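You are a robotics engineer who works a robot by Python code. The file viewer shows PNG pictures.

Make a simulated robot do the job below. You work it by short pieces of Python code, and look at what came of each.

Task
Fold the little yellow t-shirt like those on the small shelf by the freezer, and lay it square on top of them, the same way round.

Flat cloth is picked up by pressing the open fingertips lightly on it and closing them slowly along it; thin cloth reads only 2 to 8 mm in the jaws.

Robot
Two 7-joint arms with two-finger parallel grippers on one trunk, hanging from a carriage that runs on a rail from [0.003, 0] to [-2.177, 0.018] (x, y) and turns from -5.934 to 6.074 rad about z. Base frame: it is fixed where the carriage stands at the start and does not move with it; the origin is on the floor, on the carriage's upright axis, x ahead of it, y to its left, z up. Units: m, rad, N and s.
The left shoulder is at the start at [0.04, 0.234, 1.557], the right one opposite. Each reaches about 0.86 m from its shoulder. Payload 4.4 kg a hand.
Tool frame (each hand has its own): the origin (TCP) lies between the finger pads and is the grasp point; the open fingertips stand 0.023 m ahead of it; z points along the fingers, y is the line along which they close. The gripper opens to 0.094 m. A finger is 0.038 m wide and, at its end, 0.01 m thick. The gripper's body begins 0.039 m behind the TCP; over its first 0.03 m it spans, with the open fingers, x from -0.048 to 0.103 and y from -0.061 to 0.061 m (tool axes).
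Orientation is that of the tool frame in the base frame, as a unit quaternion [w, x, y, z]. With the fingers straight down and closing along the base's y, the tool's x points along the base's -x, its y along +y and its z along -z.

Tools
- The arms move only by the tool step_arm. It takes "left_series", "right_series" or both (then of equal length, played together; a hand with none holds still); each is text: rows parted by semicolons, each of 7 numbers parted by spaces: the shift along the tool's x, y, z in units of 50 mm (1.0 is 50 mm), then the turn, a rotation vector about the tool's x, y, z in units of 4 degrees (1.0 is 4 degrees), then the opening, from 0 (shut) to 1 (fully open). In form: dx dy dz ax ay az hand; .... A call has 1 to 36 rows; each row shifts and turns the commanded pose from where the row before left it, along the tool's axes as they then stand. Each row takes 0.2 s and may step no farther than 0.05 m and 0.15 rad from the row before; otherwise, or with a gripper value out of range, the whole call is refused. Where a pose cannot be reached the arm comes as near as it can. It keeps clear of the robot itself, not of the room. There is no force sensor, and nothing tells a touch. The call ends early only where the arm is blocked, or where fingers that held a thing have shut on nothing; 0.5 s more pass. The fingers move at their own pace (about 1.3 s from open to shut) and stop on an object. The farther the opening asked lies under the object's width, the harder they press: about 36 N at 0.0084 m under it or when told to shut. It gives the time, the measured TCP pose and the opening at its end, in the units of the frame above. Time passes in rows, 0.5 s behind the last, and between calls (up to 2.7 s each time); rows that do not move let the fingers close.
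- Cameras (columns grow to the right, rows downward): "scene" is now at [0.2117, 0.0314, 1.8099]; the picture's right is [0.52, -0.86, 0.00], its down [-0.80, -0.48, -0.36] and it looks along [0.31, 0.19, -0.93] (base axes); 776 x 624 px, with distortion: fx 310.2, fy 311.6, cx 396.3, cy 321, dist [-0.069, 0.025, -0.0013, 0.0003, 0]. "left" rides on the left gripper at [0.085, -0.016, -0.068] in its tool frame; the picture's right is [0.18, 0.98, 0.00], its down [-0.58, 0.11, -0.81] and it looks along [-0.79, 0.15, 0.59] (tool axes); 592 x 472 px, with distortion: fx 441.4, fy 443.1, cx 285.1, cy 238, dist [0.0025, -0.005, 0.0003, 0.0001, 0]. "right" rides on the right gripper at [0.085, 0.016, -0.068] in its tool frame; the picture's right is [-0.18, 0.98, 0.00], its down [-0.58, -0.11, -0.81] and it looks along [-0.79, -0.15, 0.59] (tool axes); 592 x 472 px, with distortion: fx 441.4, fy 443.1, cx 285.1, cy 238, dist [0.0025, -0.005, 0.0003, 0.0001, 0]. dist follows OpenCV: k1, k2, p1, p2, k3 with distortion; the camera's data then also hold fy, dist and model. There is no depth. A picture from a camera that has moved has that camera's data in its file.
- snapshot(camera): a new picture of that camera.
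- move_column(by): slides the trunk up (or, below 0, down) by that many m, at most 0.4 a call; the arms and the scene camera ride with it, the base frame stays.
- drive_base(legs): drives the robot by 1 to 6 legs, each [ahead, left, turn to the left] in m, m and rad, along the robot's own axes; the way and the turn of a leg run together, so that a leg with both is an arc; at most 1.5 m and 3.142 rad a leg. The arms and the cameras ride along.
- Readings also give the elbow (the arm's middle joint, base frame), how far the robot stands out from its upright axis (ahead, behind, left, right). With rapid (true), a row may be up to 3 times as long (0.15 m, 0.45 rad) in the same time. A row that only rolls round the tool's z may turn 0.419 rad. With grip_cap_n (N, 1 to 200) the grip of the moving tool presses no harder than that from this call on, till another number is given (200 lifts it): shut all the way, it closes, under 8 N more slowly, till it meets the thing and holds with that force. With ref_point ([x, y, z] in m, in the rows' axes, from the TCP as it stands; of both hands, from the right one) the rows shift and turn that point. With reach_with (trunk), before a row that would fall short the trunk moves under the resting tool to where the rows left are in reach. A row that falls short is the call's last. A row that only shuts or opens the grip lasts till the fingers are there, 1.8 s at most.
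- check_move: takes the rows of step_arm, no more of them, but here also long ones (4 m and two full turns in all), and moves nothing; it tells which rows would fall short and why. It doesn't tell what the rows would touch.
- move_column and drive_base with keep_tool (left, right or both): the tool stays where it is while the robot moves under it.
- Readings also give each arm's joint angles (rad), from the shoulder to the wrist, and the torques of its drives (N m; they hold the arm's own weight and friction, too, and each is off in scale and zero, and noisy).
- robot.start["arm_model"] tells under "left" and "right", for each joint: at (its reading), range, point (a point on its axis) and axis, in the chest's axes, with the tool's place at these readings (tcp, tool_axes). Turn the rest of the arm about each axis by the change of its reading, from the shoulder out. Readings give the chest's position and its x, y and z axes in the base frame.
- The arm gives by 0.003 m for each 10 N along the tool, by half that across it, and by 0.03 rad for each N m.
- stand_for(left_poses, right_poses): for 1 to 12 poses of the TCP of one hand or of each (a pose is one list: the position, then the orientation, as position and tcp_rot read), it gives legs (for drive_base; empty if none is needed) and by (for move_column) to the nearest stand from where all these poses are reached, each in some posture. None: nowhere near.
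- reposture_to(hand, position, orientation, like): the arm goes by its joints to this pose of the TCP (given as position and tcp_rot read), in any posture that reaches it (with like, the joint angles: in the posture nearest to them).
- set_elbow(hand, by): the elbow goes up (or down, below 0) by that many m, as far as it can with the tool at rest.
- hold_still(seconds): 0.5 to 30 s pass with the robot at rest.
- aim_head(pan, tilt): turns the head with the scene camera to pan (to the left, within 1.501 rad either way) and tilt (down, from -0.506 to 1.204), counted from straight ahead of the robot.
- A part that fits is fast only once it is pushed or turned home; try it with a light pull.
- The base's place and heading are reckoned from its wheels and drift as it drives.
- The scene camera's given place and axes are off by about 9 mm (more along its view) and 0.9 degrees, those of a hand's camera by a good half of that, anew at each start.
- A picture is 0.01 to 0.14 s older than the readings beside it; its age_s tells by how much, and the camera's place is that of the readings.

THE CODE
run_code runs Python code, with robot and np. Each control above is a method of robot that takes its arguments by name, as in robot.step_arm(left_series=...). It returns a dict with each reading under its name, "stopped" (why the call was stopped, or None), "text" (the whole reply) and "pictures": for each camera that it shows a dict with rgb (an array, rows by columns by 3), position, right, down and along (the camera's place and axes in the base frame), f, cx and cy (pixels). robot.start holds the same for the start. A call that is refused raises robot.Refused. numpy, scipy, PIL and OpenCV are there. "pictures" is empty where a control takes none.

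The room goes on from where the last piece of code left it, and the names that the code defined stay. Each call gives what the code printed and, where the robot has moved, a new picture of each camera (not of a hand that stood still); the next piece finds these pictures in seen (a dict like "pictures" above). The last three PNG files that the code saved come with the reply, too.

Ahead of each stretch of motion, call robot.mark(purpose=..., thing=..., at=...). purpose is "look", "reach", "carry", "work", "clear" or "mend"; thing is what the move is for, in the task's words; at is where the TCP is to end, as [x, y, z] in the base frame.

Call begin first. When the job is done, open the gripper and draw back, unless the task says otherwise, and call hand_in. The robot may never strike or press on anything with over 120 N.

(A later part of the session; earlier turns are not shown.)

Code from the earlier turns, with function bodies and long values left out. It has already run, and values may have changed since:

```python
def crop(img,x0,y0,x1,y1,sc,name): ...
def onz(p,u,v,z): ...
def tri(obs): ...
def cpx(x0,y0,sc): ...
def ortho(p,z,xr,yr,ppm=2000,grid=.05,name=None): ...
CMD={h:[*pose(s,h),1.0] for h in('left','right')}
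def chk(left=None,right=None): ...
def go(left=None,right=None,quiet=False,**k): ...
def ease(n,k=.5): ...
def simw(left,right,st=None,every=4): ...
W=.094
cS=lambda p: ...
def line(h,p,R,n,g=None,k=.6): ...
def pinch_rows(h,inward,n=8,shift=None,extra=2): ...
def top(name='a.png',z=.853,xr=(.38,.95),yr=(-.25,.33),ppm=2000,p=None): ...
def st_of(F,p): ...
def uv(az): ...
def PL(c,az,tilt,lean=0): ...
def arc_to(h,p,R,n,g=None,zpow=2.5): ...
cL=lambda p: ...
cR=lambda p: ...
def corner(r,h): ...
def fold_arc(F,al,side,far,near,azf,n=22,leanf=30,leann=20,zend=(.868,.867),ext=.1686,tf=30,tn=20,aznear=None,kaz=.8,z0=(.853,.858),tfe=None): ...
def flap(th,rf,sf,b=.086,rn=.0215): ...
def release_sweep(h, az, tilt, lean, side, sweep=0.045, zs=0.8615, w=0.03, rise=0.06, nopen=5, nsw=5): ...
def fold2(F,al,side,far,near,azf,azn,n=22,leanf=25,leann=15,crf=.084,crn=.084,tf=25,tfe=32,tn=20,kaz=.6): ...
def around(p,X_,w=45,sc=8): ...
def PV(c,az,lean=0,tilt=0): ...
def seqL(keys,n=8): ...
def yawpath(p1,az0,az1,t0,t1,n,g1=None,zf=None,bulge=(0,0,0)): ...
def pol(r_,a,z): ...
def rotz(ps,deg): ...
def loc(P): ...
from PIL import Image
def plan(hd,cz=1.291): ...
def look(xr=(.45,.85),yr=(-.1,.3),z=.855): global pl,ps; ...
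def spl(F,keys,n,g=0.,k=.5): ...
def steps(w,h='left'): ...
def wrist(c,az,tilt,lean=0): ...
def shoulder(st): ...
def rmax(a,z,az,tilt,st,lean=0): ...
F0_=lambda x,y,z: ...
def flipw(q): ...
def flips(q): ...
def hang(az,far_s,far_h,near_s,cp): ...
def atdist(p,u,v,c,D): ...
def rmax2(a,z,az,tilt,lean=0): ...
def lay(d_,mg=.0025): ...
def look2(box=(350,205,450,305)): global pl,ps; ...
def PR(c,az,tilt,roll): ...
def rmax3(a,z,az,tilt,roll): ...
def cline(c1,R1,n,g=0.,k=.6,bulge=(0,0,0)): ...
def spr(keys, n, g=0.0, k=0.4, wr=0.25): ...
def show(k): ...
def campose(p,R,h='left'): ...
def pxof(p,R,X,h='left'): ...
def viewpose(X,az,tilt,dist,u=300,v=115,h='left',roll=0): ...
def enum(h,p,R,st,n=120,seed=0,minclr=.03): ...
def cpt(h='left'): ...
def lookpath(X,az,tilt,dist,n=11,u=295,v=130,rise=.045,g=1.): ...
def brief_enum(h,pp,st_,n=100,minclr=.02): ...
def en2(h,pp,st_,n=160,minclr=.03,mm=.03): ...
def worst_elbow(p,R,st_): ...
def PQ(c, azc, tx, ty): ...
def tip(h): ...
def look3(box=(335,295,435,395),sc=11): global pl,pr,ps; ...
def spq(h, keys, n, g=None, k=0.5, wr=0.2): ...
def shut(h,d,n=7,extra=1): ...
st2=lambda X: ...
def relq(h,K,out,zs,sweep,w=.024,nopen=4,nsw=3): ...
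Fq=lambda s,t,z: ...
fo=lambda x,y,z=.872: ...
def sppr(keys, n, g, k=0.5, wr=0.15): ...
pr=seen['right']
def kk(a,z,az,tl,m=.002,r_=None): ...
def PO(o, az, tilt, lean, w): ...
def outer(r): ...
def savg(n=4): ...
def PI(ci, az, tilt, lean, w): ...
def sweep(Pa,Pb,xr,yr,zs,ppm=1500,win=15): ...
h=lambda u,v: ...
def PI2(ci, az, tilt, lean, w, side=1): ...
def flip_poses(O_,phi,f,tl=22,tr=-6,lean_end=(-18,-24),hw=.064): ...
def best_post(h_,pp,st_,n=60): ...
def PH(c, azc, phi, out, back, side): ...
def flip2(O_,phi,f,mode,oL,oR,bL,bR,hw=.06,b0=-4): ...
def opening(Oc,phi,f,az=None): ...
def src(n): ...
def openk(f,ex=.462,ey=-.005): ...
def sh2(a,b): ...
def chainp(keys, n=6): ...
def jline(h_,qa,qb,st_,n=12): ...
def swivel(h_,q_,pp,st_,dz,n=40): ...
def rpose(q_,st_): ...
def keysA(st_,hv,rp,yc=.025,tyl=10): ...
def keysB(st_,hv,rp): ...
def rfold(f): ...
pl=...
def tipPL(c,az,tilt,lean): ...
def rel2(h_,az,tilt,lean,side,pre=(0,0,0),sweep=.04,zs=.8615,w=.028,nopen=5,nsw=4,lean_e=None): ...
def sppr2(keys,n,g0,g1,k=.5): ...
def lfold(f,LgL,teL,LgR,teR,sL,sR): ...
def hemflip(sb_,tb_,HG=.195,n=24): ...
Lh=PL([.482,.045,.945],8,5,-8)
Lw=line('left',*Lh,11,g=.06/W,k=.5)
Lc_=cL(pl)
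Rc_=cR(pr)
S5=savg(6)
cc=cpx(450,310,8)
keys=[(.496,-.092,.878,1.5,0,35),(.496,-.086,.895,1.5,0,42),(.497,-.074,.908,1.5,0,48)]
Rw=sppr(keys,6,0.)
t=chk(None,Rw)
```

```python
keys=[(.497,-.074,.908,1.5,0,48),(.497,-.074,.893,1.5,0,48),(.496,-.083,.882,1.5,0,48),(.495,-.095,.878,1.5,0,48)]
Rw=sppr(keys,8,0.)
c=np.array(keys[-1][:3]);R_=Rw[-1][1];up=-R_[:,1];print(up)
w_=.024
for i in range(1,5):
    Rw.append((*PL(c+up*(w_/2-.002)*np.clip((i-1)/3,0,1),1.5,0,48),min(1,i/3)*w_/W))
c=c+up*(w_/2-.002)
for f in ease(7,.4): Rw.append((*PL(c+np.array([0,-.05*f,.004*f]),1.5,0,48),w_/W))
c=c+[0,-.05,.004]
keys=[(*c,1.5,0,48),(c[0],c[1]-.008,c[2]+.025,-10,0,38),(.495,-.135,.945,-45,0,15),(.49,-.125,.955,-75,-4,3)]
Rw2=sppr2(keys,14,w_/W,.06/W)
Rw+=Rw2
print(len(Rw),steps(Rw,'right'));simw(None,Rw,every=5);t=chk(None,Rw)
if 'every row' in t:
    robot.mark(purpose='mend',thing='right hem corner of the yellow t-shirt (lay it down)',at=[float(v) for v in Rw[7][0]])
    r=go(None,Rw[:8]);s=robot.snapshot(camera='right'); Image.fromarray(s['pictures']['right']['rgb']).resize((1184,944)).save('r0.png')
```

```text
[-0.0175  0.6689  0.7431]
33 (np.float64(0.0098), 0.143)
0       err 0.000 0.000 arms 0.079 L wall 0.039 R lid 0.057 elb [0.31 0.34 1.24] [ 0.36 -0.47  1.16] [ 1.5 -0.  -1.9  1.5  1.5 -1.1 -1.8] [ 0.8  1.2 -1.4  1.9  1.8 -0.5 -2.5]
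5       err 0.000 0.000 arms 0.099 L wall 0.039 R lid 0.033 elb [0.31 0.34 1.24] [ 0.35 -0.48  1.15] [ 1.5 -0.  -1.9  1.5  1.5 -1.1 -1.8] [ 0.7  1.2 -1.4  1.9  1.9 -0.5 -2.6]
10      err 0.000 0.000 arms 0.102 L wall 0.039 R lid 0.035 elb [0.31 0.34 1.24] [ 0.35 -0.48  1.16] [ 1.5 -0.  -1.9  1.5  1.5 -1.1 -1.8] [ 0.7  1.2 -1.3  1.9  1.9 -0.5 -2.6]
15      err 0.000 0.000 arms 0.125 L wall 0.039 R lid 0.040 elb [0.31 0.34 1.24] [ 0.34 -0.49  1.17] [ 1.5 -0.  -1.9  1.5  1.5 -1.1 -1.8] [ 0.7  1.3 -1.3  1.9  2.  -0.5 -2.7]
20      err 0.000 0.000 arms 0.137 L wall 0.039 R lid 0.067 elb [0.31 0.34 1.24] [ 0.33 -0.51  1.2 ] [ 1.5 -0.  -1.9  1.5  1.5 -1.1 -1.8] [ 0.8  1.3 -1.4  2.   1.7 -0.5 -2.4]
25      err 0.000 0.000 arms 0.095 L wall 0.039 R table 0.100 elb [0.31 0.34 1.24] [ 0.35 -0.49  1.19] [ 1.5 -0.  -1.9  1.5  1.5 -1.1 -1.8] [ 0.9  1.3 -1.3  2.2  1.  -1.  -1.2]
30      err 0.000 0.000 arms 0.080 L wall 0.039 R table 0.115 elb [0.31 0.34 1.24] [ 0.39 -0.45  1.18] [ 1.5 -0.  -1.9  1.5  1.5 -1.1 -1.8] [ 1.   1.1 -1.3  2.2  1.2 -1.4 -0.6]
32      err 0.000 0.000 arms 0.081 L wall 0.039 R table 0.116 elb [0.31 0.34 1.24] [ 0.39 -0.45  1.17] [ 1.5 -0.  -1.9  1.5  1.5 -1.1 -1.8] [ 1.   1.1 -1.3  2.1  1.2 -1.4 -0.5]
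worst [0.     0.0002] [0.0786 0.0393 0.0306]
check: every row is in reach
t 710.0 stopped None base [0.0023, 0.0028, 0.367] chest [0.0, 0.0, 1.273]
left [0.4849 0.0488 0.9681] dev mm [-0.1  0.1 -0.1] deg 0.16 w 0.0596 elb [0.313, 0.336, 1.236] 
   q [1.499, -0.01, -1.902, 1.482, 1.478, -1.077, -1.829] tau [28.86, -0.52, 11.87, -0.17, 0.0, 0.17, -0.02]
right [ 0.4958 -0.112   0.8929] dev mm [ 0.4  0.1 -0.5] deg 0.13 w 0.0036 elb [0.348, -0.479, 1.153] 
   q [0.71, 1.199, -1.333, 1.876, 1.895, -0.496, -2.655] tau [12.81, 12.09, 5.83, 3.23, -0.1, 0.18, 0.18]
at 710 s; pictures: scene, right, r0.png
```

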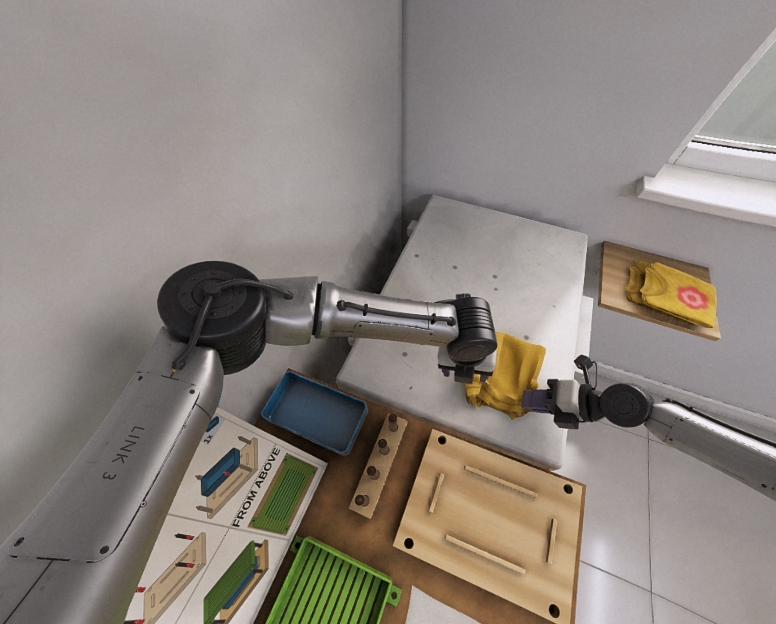

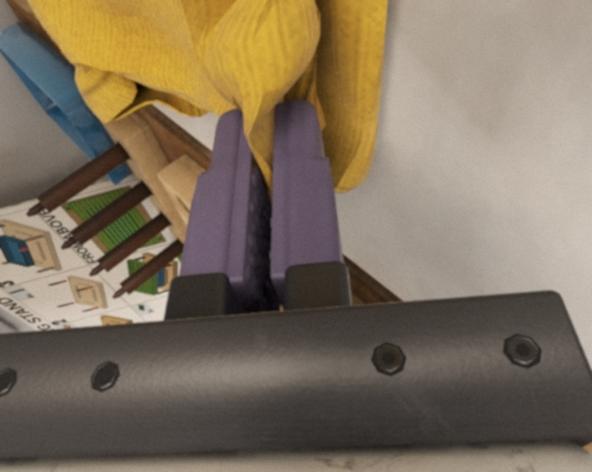

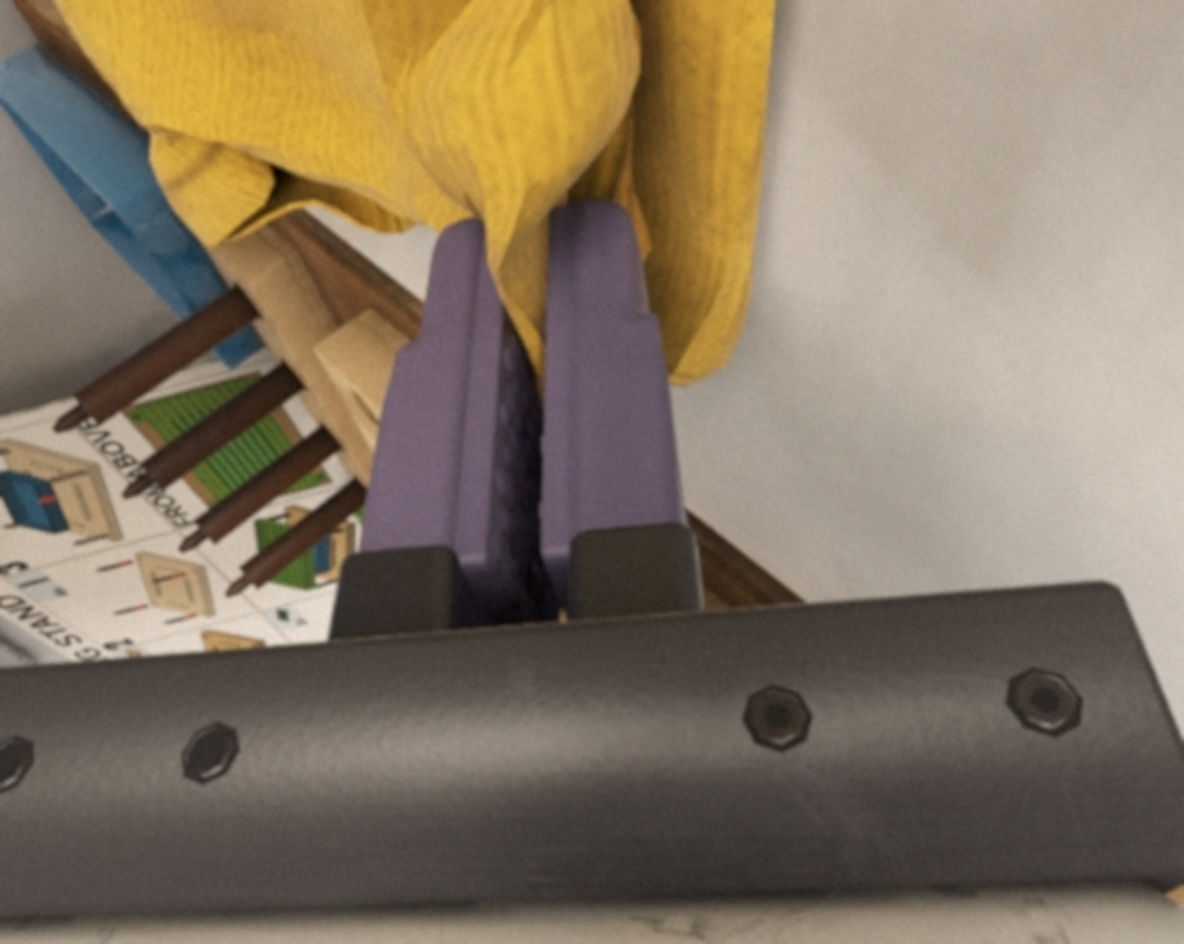

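```python
Rr=Rw[8:]
Lw=[(CMD['left'][0],CMD['left'][1],CMD['left'][2])]*11+line('left',*PL([.495,.075,.96],78,-4,-3),14,g=.06/W,k=.5)
print(len(Rr),len(Lw),steps(Lw,'left'));simw(Lw,Rr,every=4);t=chk(Lw,Rr)
if 'every row' in t:
    robot.mark(purpose='clear',thing='right hem corner of the yellow t-shirt',at=[float(v) for v in Rr[-1][0]])
    r=go(Lw,Rr);look3((450,310,570,430),8)
```

```text
25 25 (np.float64(0.0027), 0.111)
0       err 0.000 0.000 arms 0.108 L wall 0.039 R lid 0.031 elb [0.31 0.34 1.24] [ 0.35 -0.48  1.15] [ 1.5 -0.  -1.9  1.5  1.5 -1.1 -1.8] [ 0.7  1.2 -1.3  1.9  1.9 -0.5 -2.7]
4       err 0.000 0.000 arms 0.103 L wall 0.039 R lid 0.038 elb [0.31 0.34 1.24] [ 0.35 -0.48  1.16] [ 1.5 -0.  -1.9  1.5  1.5 -1.1 -1.8] [ 0.7  1.2 -1.3  1.9  1.9 -0.5 -2.6]
8       err 0.000 0.000 arms 0.133 L wall 0.039 R lid 0.041 elb [0.31 0.34 1.24] [ 0.33 -0.5   1.17] [ 1.5 -0.  -1.9  1.5  1.5 -1.1 -1.8] [ 0.7  1.3 -1.3  1.9  2.  -0.5 -2.8]
12      err 0.000 0.000 arms 0.139 L wall 0.039 R lid 0.067 elb [0.31 0.34 1.24] [ 0.33 -0.51  1.2 ] [ 1.5 -0.  -1.9  1.5  1.5 -1.1 -1.7] [ 0.8  1.3 -1.4  2.   1.7 -0.5 -2.4]
16      err 0.000 0.000 arms 0.119 L wall 0.037 R table 0.095 elb [0.31 0.34 1.24] [ 0.34 -0.5   1.2 ] [ 1.5 -0.  -1.9  1.5  1.5 -1.1 -1.4] [ 0.9  1.3 -1.4  2.2  1.1 -0.9 -1.3]
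20      err 0.000 0.000 arms 0.112 L wall 0.034 R table 0.114 elb [0.31 0.34 1.24] [ 0.38 -0.46  1.18] [ 1.5  0.  -1.9  1.5  1.5 -1.2 -1. ] [ 1.   1.2 -1.3  2.2  1.1 -1.3 -0.8]
24      err 0.000 0.000 arms 0.110 L wall 0.032 R table 0.116 elb [0.31 0.34 1.24] [ 0.39 -0.45  1.17] [ 1.5  0.  -1.9  1.4  1.6 -1.2 -0.7] [ 1.   1.1 -1.3  2.1  1.2 -1.4 -0.5]
worst [0.0001 0.0002] [0.0987 0.0316 0.0305]
check: every row is in reach
t 716.0 stopped None base [0.0023, 0.0028, 0.367] chest [0.0, 0.0001, 1.2714]
left [0.493  0.0724 0.9837] dev mm [-0.2 -0.1  0.5] deg 0.31 w 0.0596 elb [0.311, 0.344, 1.238] 
   q [1.506, 0.014, -1.852, 1.438, 1.553, -1.196, -0.712] tau [29.15, -0.12, 12.14, 0.12, 0.05, 0.22, -0.06]
right [ 0.4887 -0.1228  0.9774] dev mm [ 0.6 -0.2 -0.8] deg 0.28 w 0.0596 elb [0.389, -0.448, 1.171] 
   q [0.967, 1.119, -1.265, 2.147, 1.21, -1.415, -0.464] tau [14.31, 9.21, 6.34, 2.04, -0.51, 0.03, 0.14]
at 716 s; pictures: scene, right, left, l.png, r.png, c.png
```

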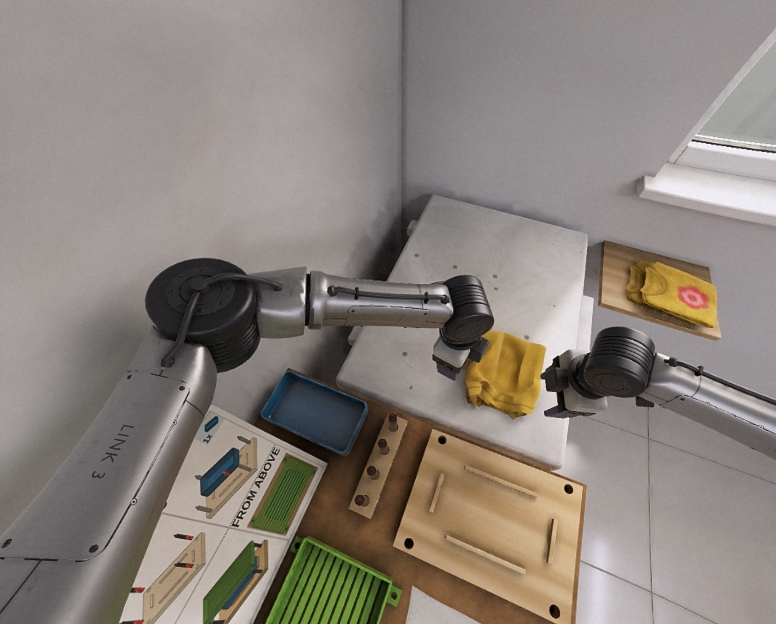

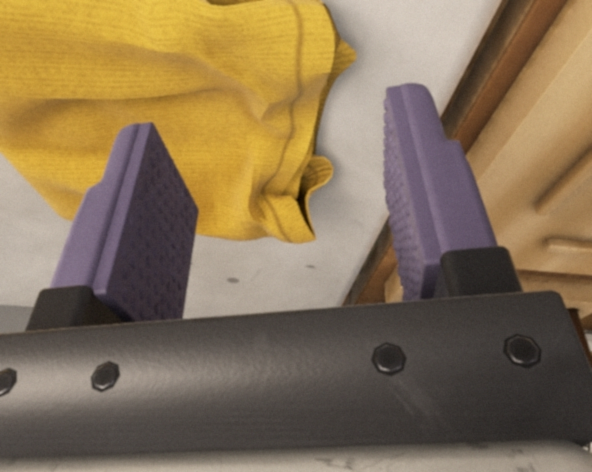

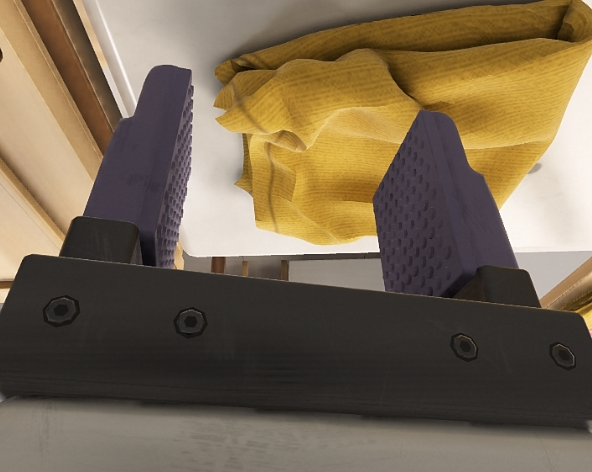

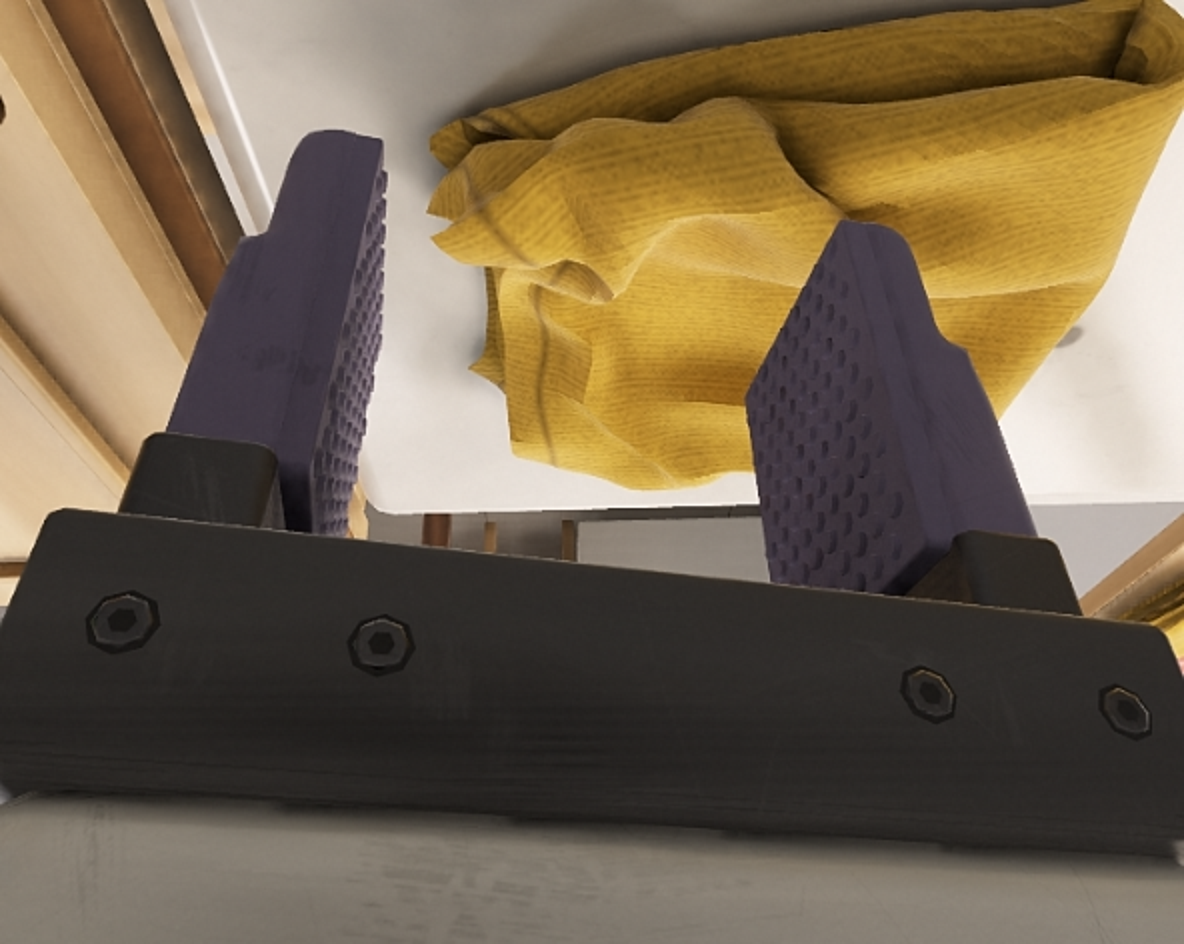

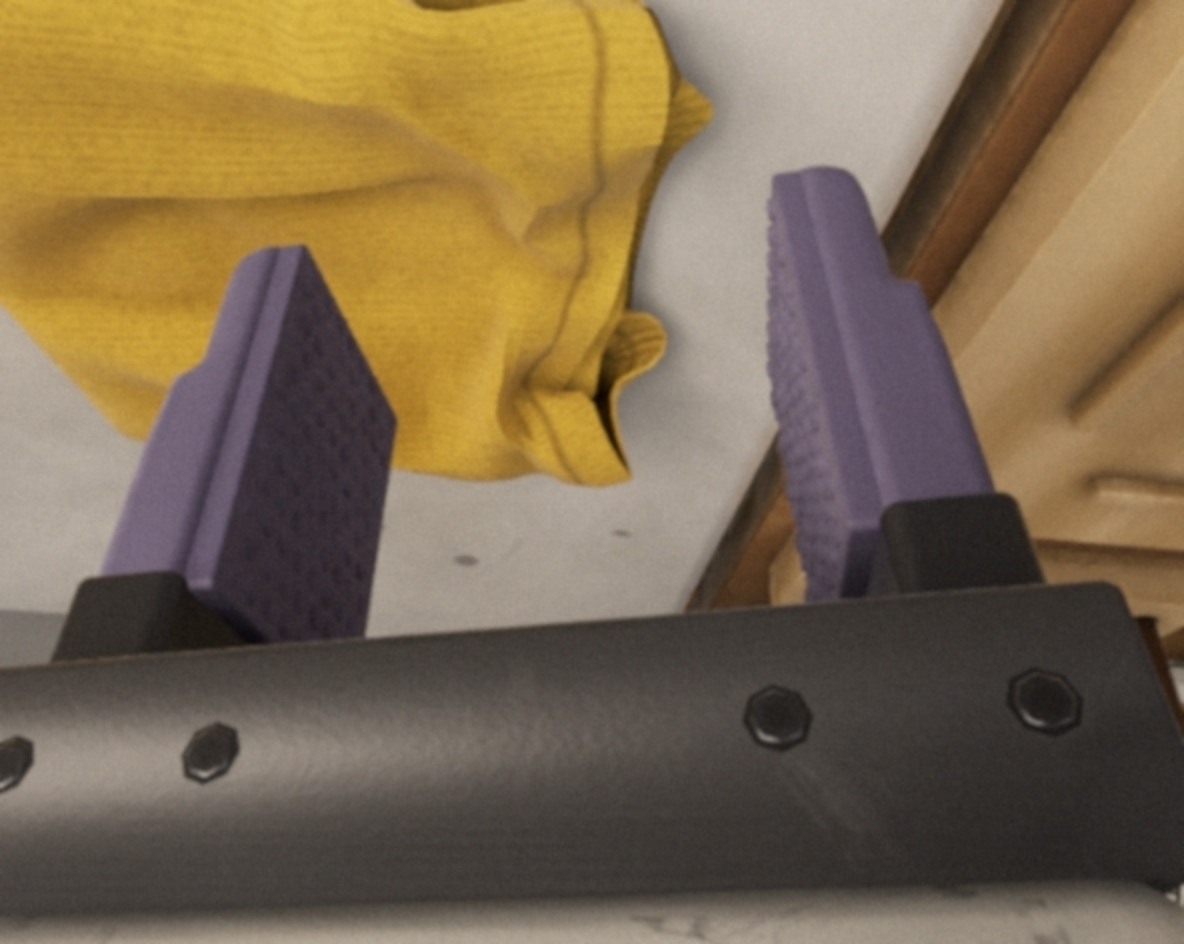

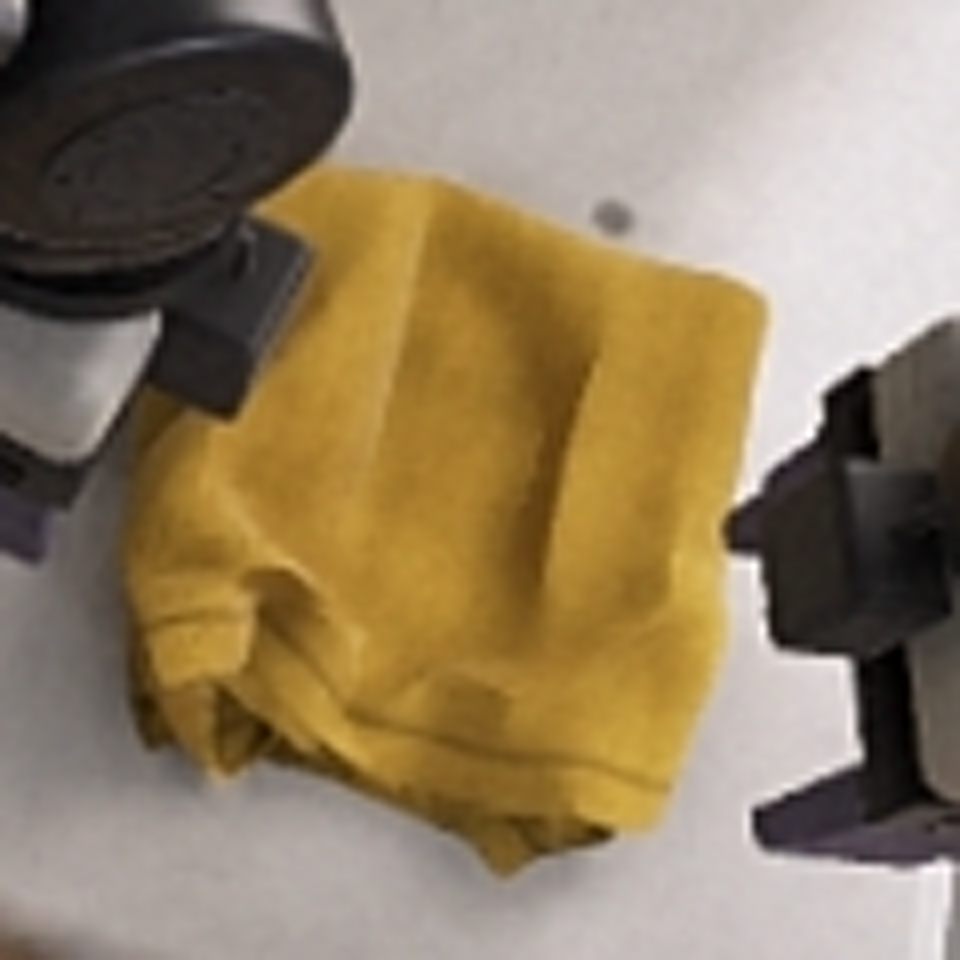

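```python
Lc_=cL(pl);Rc_=cR(pr)
for n,a,b in(('tip',(432,238),(630,478)),('loop2',(428,212),(665,345)),('neckR',(472,368),(713,112)),('hemR',(513,452),(650,8)),('inner',(565,262),(525,388))):
    X_,e=tri([(Lc_,*h(*a)),(Rc_,*h(*b))]);print(n,X_.round(4),np.round(e,4))
print('neckL',onz(Lc_,*h(430,140),.854).round(4))
c0=CMD['left'][0]+CMD['left'][1]@np.array([0,0,.023])
keys=[(*c0,78,0,-3),(.488,.035,.935,35,0,-6),(.484,.018,.905,14,0,-8),(.484,.017,.876,12,0,-8)]
Lw=sppr2(keys,16,.06/W,.046/W)
print(steps(Lw,'left'));simw(Lw,None,every=5);t=chk(Lw)
```

```text
tip [0.4593 0.0193 0.8951] [0.0005 0.0005]
loop2 [ 0.4522 -0.0044  0.8598] [0.0009 0.0009]
neckR [ 0.4546 -0.0829  0.8522] [0.0015 0.0015]
hemR [ 0.4711 -0.1152  0.8668] [0.0026 0.0026]
inner [ 0.4923 -0.0039  0.8807] [0.0017 0.0017]
neckL [0.4562 0.0147 0.854 ]
(np.float64(0.0097), 0.12)
0       err 0.000 0.000 arms 0.098 L wall 0.043 R table 0.116 elb [0.31 0.33 1.24] [ 0.39 -0.45  1.17] [ 1.5 -0.  -1.9  1.4  1.5 -1.2 -0.7] [ 1.   1.1 -1.3  2.1  1.2 -1.4 -0.5]
5       err 0.000 0.000 arms 0.086 L wall 0.052 R table 0.116 elb [0.32 0.32 1.24] [ 0.39 -0.45  1.17] [ 1.5 -0.  -1.9  1.4  1.5 -1.2 -1.1] [ 1.   1.1 -1.3  2.1  1.2 -1.4 -0.5]
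10      err 0.000 0.000 arms 0.064 L wall 0.066 R table 0.116 elb [0.32 0.31 1.21] [ 0.39 -0.45  1.17] [ 1.4 -0.1 -1.9  1.4  1.5 -1.1 -1.7] [ 1.   1.1 -1.3  2.1  1.2 -1.4 -0.5]
15      err 0.000 0.000 arms 0.066 L poster 0.072 R table 0.116 elb [0.31 0.3  1.18] [ 0.39 -0.45  1.17] [ 1.4 -0.1 -1.9  1.3  1.5 -1.1 -1.9] [ 1.   1.1 -1.3  2.1  1.2 -1.4 -0.5]
worst [0.0002 0.    ] [0.0631 0.0427 0.1162]
check: every row is in reach
at 716 s; pictures: scene
```

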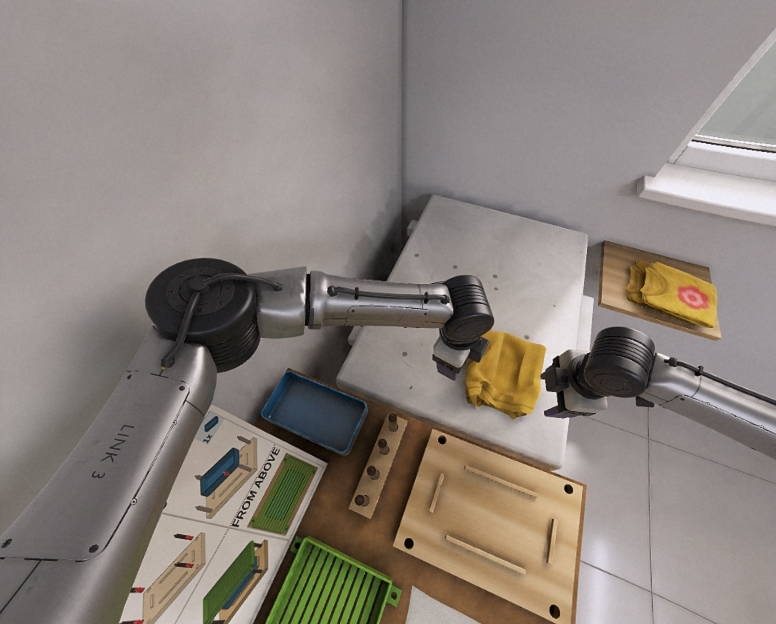

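```python
robot.mark(purpose='mend',thing='left hem corner of the yellow t-shirt (rolled up)',at=[float(v) for v in Lw[-1][0]])
r=go(Lw)
s=robot.snapshot(camera='left'); Image.fromarray(s['pictures']['left']['rgb']).resize((1184,944)).save('r0.png')
r=go(pinch_rows('left',-uv(102),n=7,shift=.002))
look3((450,310,570,430),8);Image.open('r0.png').save('c.png')
```

```text
t 719.6 stopped None base [0.0023, 0.0028, 0.367] chest [0.0, 0.0001, 1.2713]
left [0.483  0.0201 0.8993] dev mm [-0.3 -0.   0.5] deg 0.20 w 0.0456 elb [0.313, 0.296, 1.1839] 
   q [1.361, -0.112, -1.934, 1.293, 1.491, -1.056, -1.85] tau [27.13, -1.99, 10.86, 0.63, -0.04, 0.28, -0.01]
right [ 0.4885 -0.1225  0.9781] dev mm [ 0.4  0.1 -0.1] deg 0.33 w 0.0596 elb [0.389, -0.448, 1.171] 
   q [0.967, 1.119, -1.265, 2.149, 1.21, -1.417, -0.466] tau [14.99, 8.87, 6.15, 2.24, -0.54, 0.02, 0.23]
t 723.4 stopped None base [0.0023, 0.0028, 0.367] chest [0.0, 0.0, 1.2713]
left [0.4839 0.0178 0.899 ] dev mm [ 0.1 -0.4  0.2] deg 0.17 w 0.0028 elb [0.313, 0.293, 1.182] 
   q [1.356, -0.117, -1.929, 1.279, 1.497, -1.059, -1.861] tau [27.93, -1.92, 10.71, 1.25, 0.01, 0.24, -0.05]
right [ 0.4885 -0.1226  0.9781] dev mm [ 0.4  0.  -0.1] deg 0.33 w 0.0596 elb [0.389, -0.448, 1.171] 
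   q [0.967, 1.119, -1.265, 2.149, 1.21, -1.417, -0.466] tau [15.03, 8.26, 6.46, 2.52, -0.42, -0.04, 0.21]
at 723 s; pictures: scene, left, l.png, r.png, c.png
```

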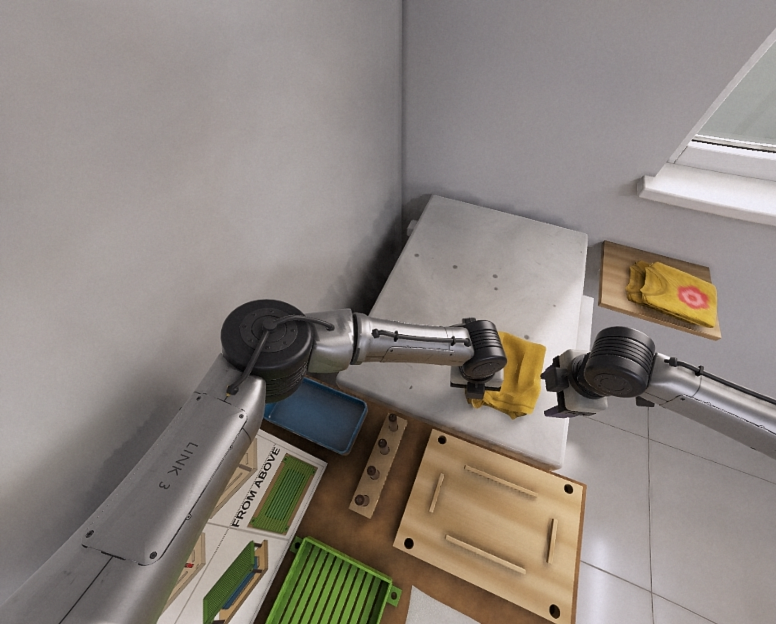

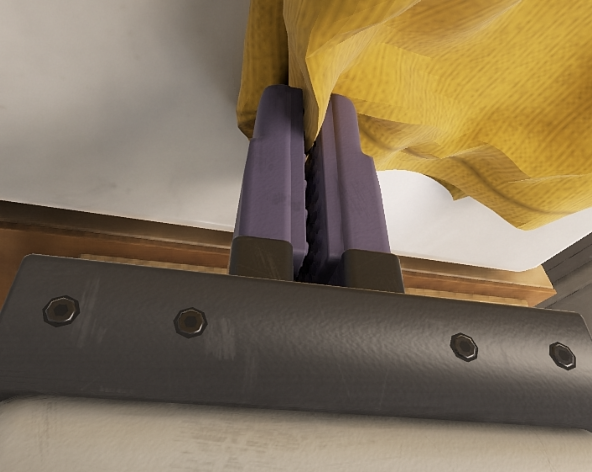

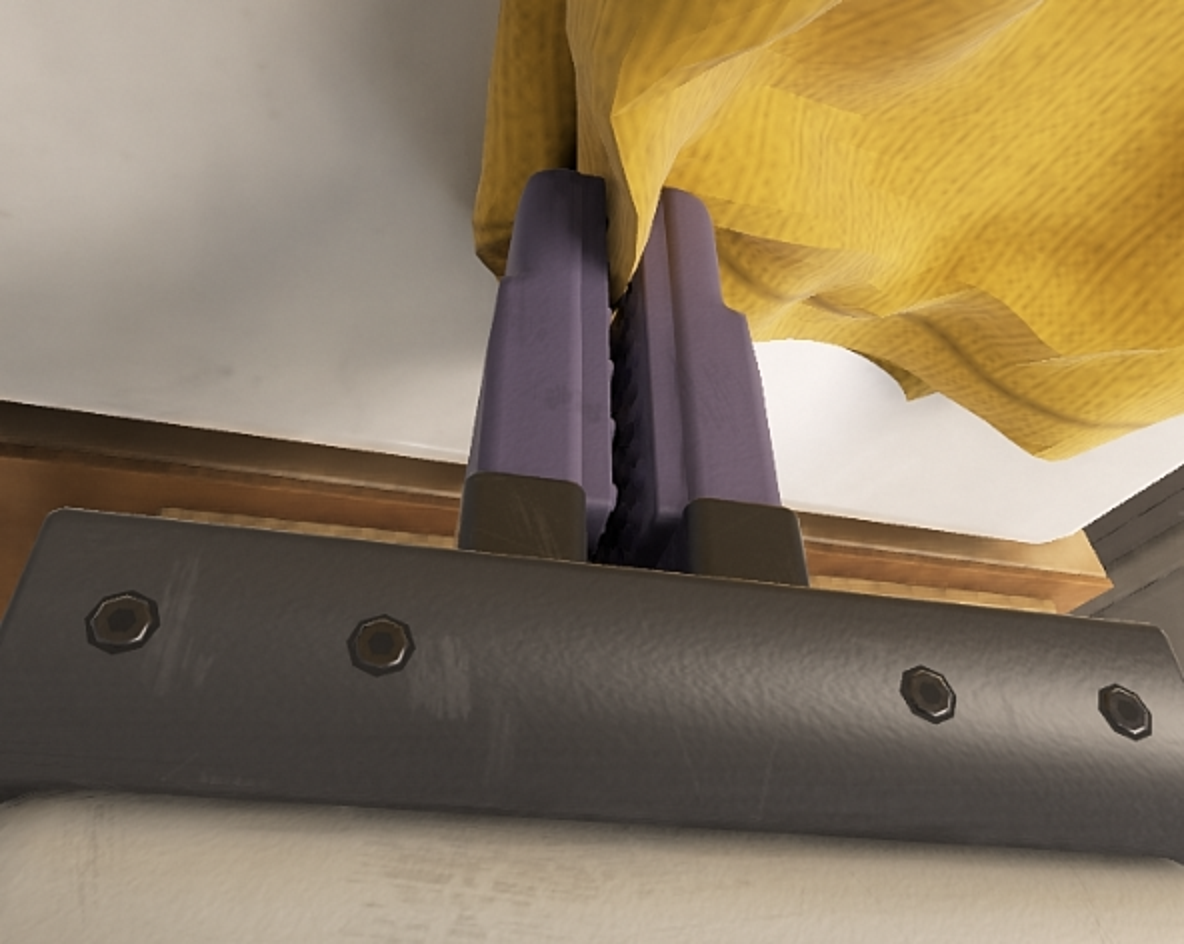

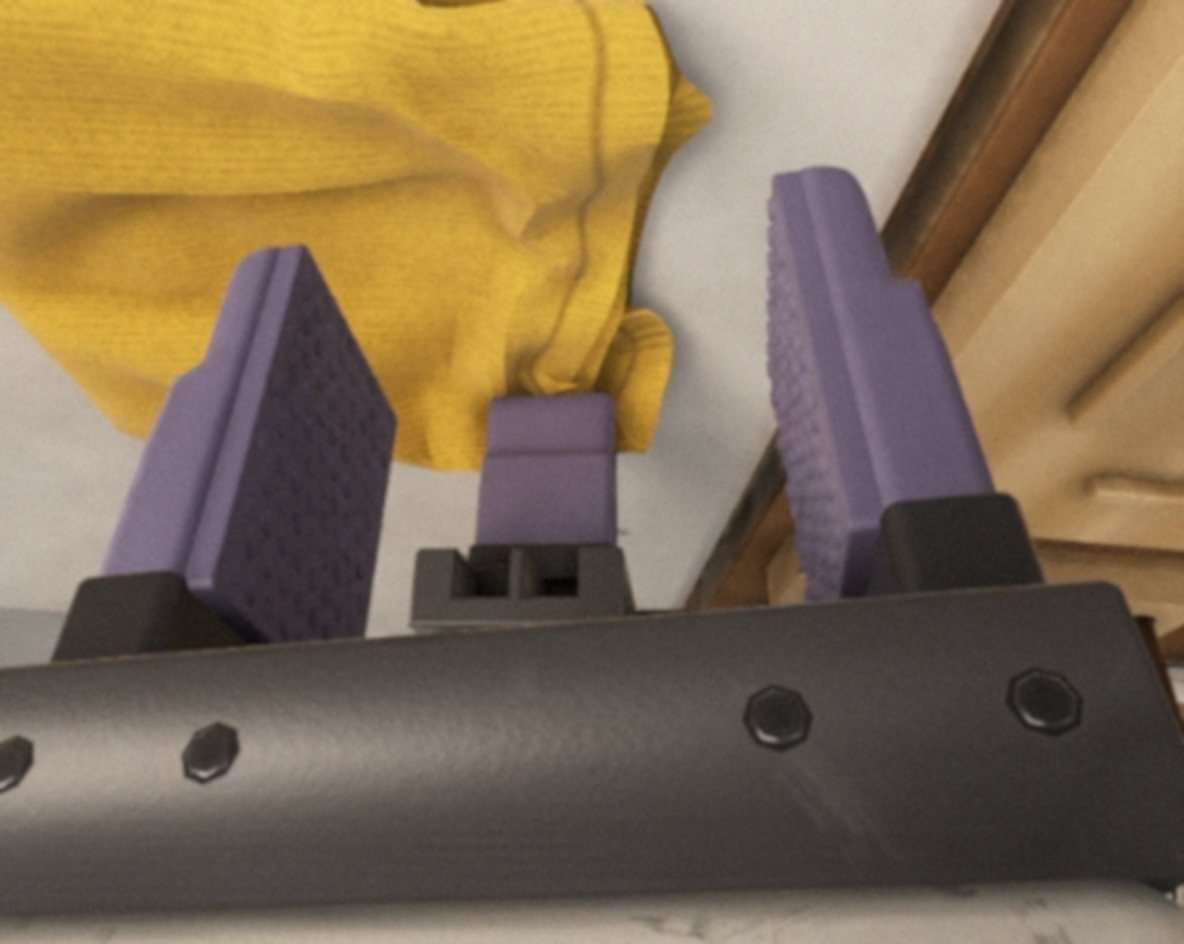

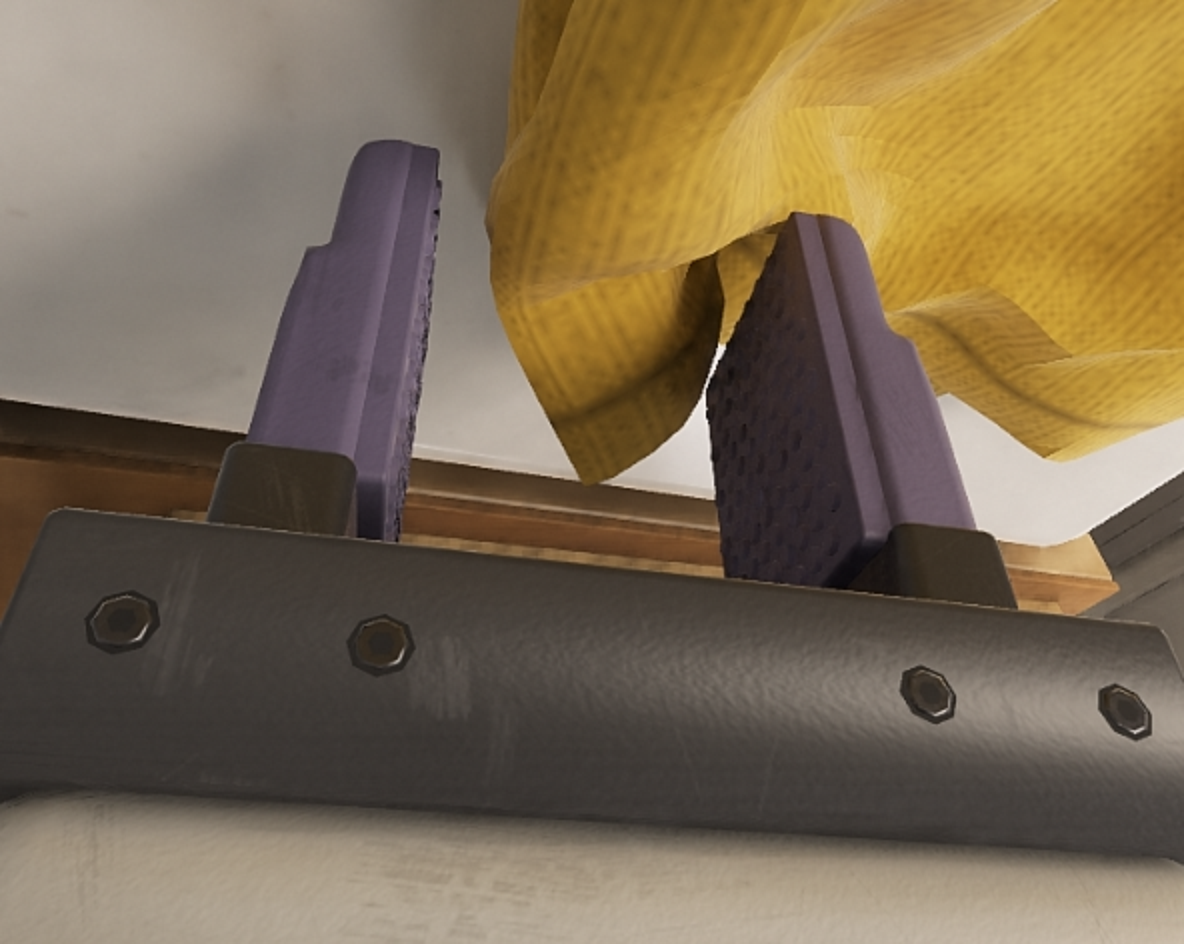

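```python
c0=CMD['left'][0]+CMD['left'][1]@np.array([0,0,.023]);print(c0)
LN=-35
keys=[(*c0,12,0,-8),(.489,.015,.895,9,0,-20),(.495,.014,.903,4,0,-32),(.496,.019,.888,2,0,LN),(.495,.026,.878,2,0,LN)]
Lw=sppr(keys,14,0.)
c=np.array(keys[-1][:3]);R_=Lw[-1][1];up=R_[:,1];print(up)
w_=.024;Lr=[]
for i in range(1,5):
    Lr.append((*PL(c+up*(w_/2-.002)*np.clip((i-1)/3,0,1),2,0,LN),min(1,i/3)*w_/W))
c=c+up*(w_/2-.002)
for f in ease(7,.4): Lr.append((*PL(c+np.array([0,.045*f,-.002*f]),2,0,LN+22*f),w_/W))
c=c+[0,.045,-.002]
keys=[(*c,2,0,LN+22),(c[0],c[1]+.004,c[2]+.025,12,0,-8),(.492,.06,.935,45,0,-3),(.485,.05,.945,85,-4,0)]
Lr+=sppr2(keys,14,w_/W,.06/W)
print(len(Lw+Lr),steps(Lw+Lr,'left'));simw(Lw+Lr,None,every=4);t=chk(Lw)
if 'every row' in t:
    robot.mark(purpose='mend',thing='left hem corner of the yellow t-shirt (lay it outward)',at=[float(v) for v in Lw[-1][0]])
    r=go(Lw);look3((450,310,570,430),8)
```

```text
[0.4844 0.015  0.876 ]
[ 0.0286 -0.8187  0.5736]
39 (np.float64(0.0109), 0.136)
0       err 0.000 0.000 arms 0.066 L poster 0.069 R table 0.116 elb [0.31 0.3  1.18] [ 0.39 -0.45  1.17] [ 1.4 -0.1 -1.9  1.3  1.5 -1.  -1.9] [ 1.   1.1 -1.3  2.1  1.2 -1.4 -0.5]
4       err 0.000 0.000 arms 0.079 L poster 0.043 R table 0.116 elb [0.3  0.33 1.18] [ 0.39 -0.45  1.17] [ 1.3 -0.  -1.9  1.4  1.5 -0.9 -2. ] [ 1.   1.1 -1.3  2.1  1.2 -1.4 -0.5]
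8       err 0.000 0.000 arms 0.093 L poster 0.008 R table 0.116 elb [0.29 0.35 1.15] [ 0.39 -0.45  1.17] [ 1.3  0.1 -1.7  1.3  1.6 -0.9 -2.3] [ 1.   1.1 -1.3  2.1  1.2 -1.4 -0.5]
12      err 0.000 0.000 arms 0.113 L poster -0.010 R table 0.116 elb [0.28 0.36 1.13] [ 0.39 -0.45  1.17] [ 1.2  0.1 -1.7  1.3  1.7 -0.8 -2.4] [ 1.   1.1 -1.3  2.1  1.2 -1.4 -0.5]
16      err 0.000 0.000 arms 0.110 L poster -0.008 R table 0.116 elb [0.28 0.36 1.13] [ 0.39 -0.45  1.17] [ 1.2  0.1 -1.7  1.3  1.7 -0.8 -2.4] [ 1.   1.1 -1.3  2.1  1.2 -1.4 -0.5]
20      err 0.000 0.000 arms 0.112 L poster 0.010 R table 0.116 elb [0.29 0.35 1.15] [ 0.39 -0.45  1.17] [ 1.3  0.1 -1.8  1.3  1.6 -0.9 -2.3] [ 1.   1.1 -1.3  2.1  1.2 -1.4 -0.5]
24      err 0.000 0.000 arms 0.118 L wall 0.034 R table 0.116 elb [0.3  0.34 1.18] [ 0.39 -0.45  1.17] [ 1.3  0.  -1.9  1.3  1.6 -1.  -2.2] [ 1.   1.1 -1.3  2.1  1.2 -1.4 -0.5]
28      err 0.000 0.000 arms 0.102 L wall 0.040 R table 0.116 elb [0.31 0.33 1.21] [ 0.39 -0.45  1.17] [ 1.4 -0.  -1.9  1.4  1.5 -1.1 -1.7] [ 1.   1.1 -1.3  2.1  1.2 -1.4 -0.5]
32      err 0.000 0.000 arms 0.091 L wall 0.053 R table 0.116 elb [0.32 0.32 1.23] [ 0.39 -0.45  1.17] [ 1.5 -0.  -1.9  1.4  1.5 -1.2 -1.2] [ 1.   1.1 -1.3  2.1  1.2 -1.4 -0.5]
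36      err 0.000 0.000 arms 0.085 L wall 0.056 R table 0.116 elb [0.32 0.32 1.23] [ 0.39 -0.45  1.17] [ 1.5 -0.1 -1.9  1.4  1.6 -1.2 -0.7] [ 1.   1.1 -1.3  2.1  1.2 -1.4 -0.5]
38      err 0.000 0.000 arms 0.085 L wall 0.055 R table 0.116 elb [0.32 0.32 1.23] [ 0.39 -0.45  1.17] [ 1.5 -0.1 -1.9  1.4  1.6 -1.2 -0.6] [ 1.   1.1 -1.3  2.1  1.2 -1.4 -0.5]
worst [0.0002 0.    ] [ 0.0657 -0.0123  0.1157]
check: every row is in reach
t 726.5 stopped None base [0.0023, 0.0028, 0.367] chest [0.0001, -0.0, 1.2732]
left [0.4949 0.0391 0.8976] dev mm [ 0.4 -0.1  0.8] deg 0.41 w 0.0028 elb [0.274, 0.359, 1.124] 
   q [1.175, 0.087, -1.705, 1.286, 1.689, -0.848, -2.426] tau [27.86, -1.68, 11.74, 3.36, 0.27, 0.45, -0.03]
right [ 0.4887 -0.1226  0.9781] dev mm [ 0.6  0.  -0.1] deg 0.33 w 0.0596 elb [0.389, -0.448, 1.172] 
   q [0.965, 1.117, -1.267, 2.147, 1.206, -1.414, -0.468] tau [15.06, 8.84, 6.24, 2.23, -0.47, -0.05, 0.22]
at 727 s; pictures: scene, left, l.png, r.png, c.png
```

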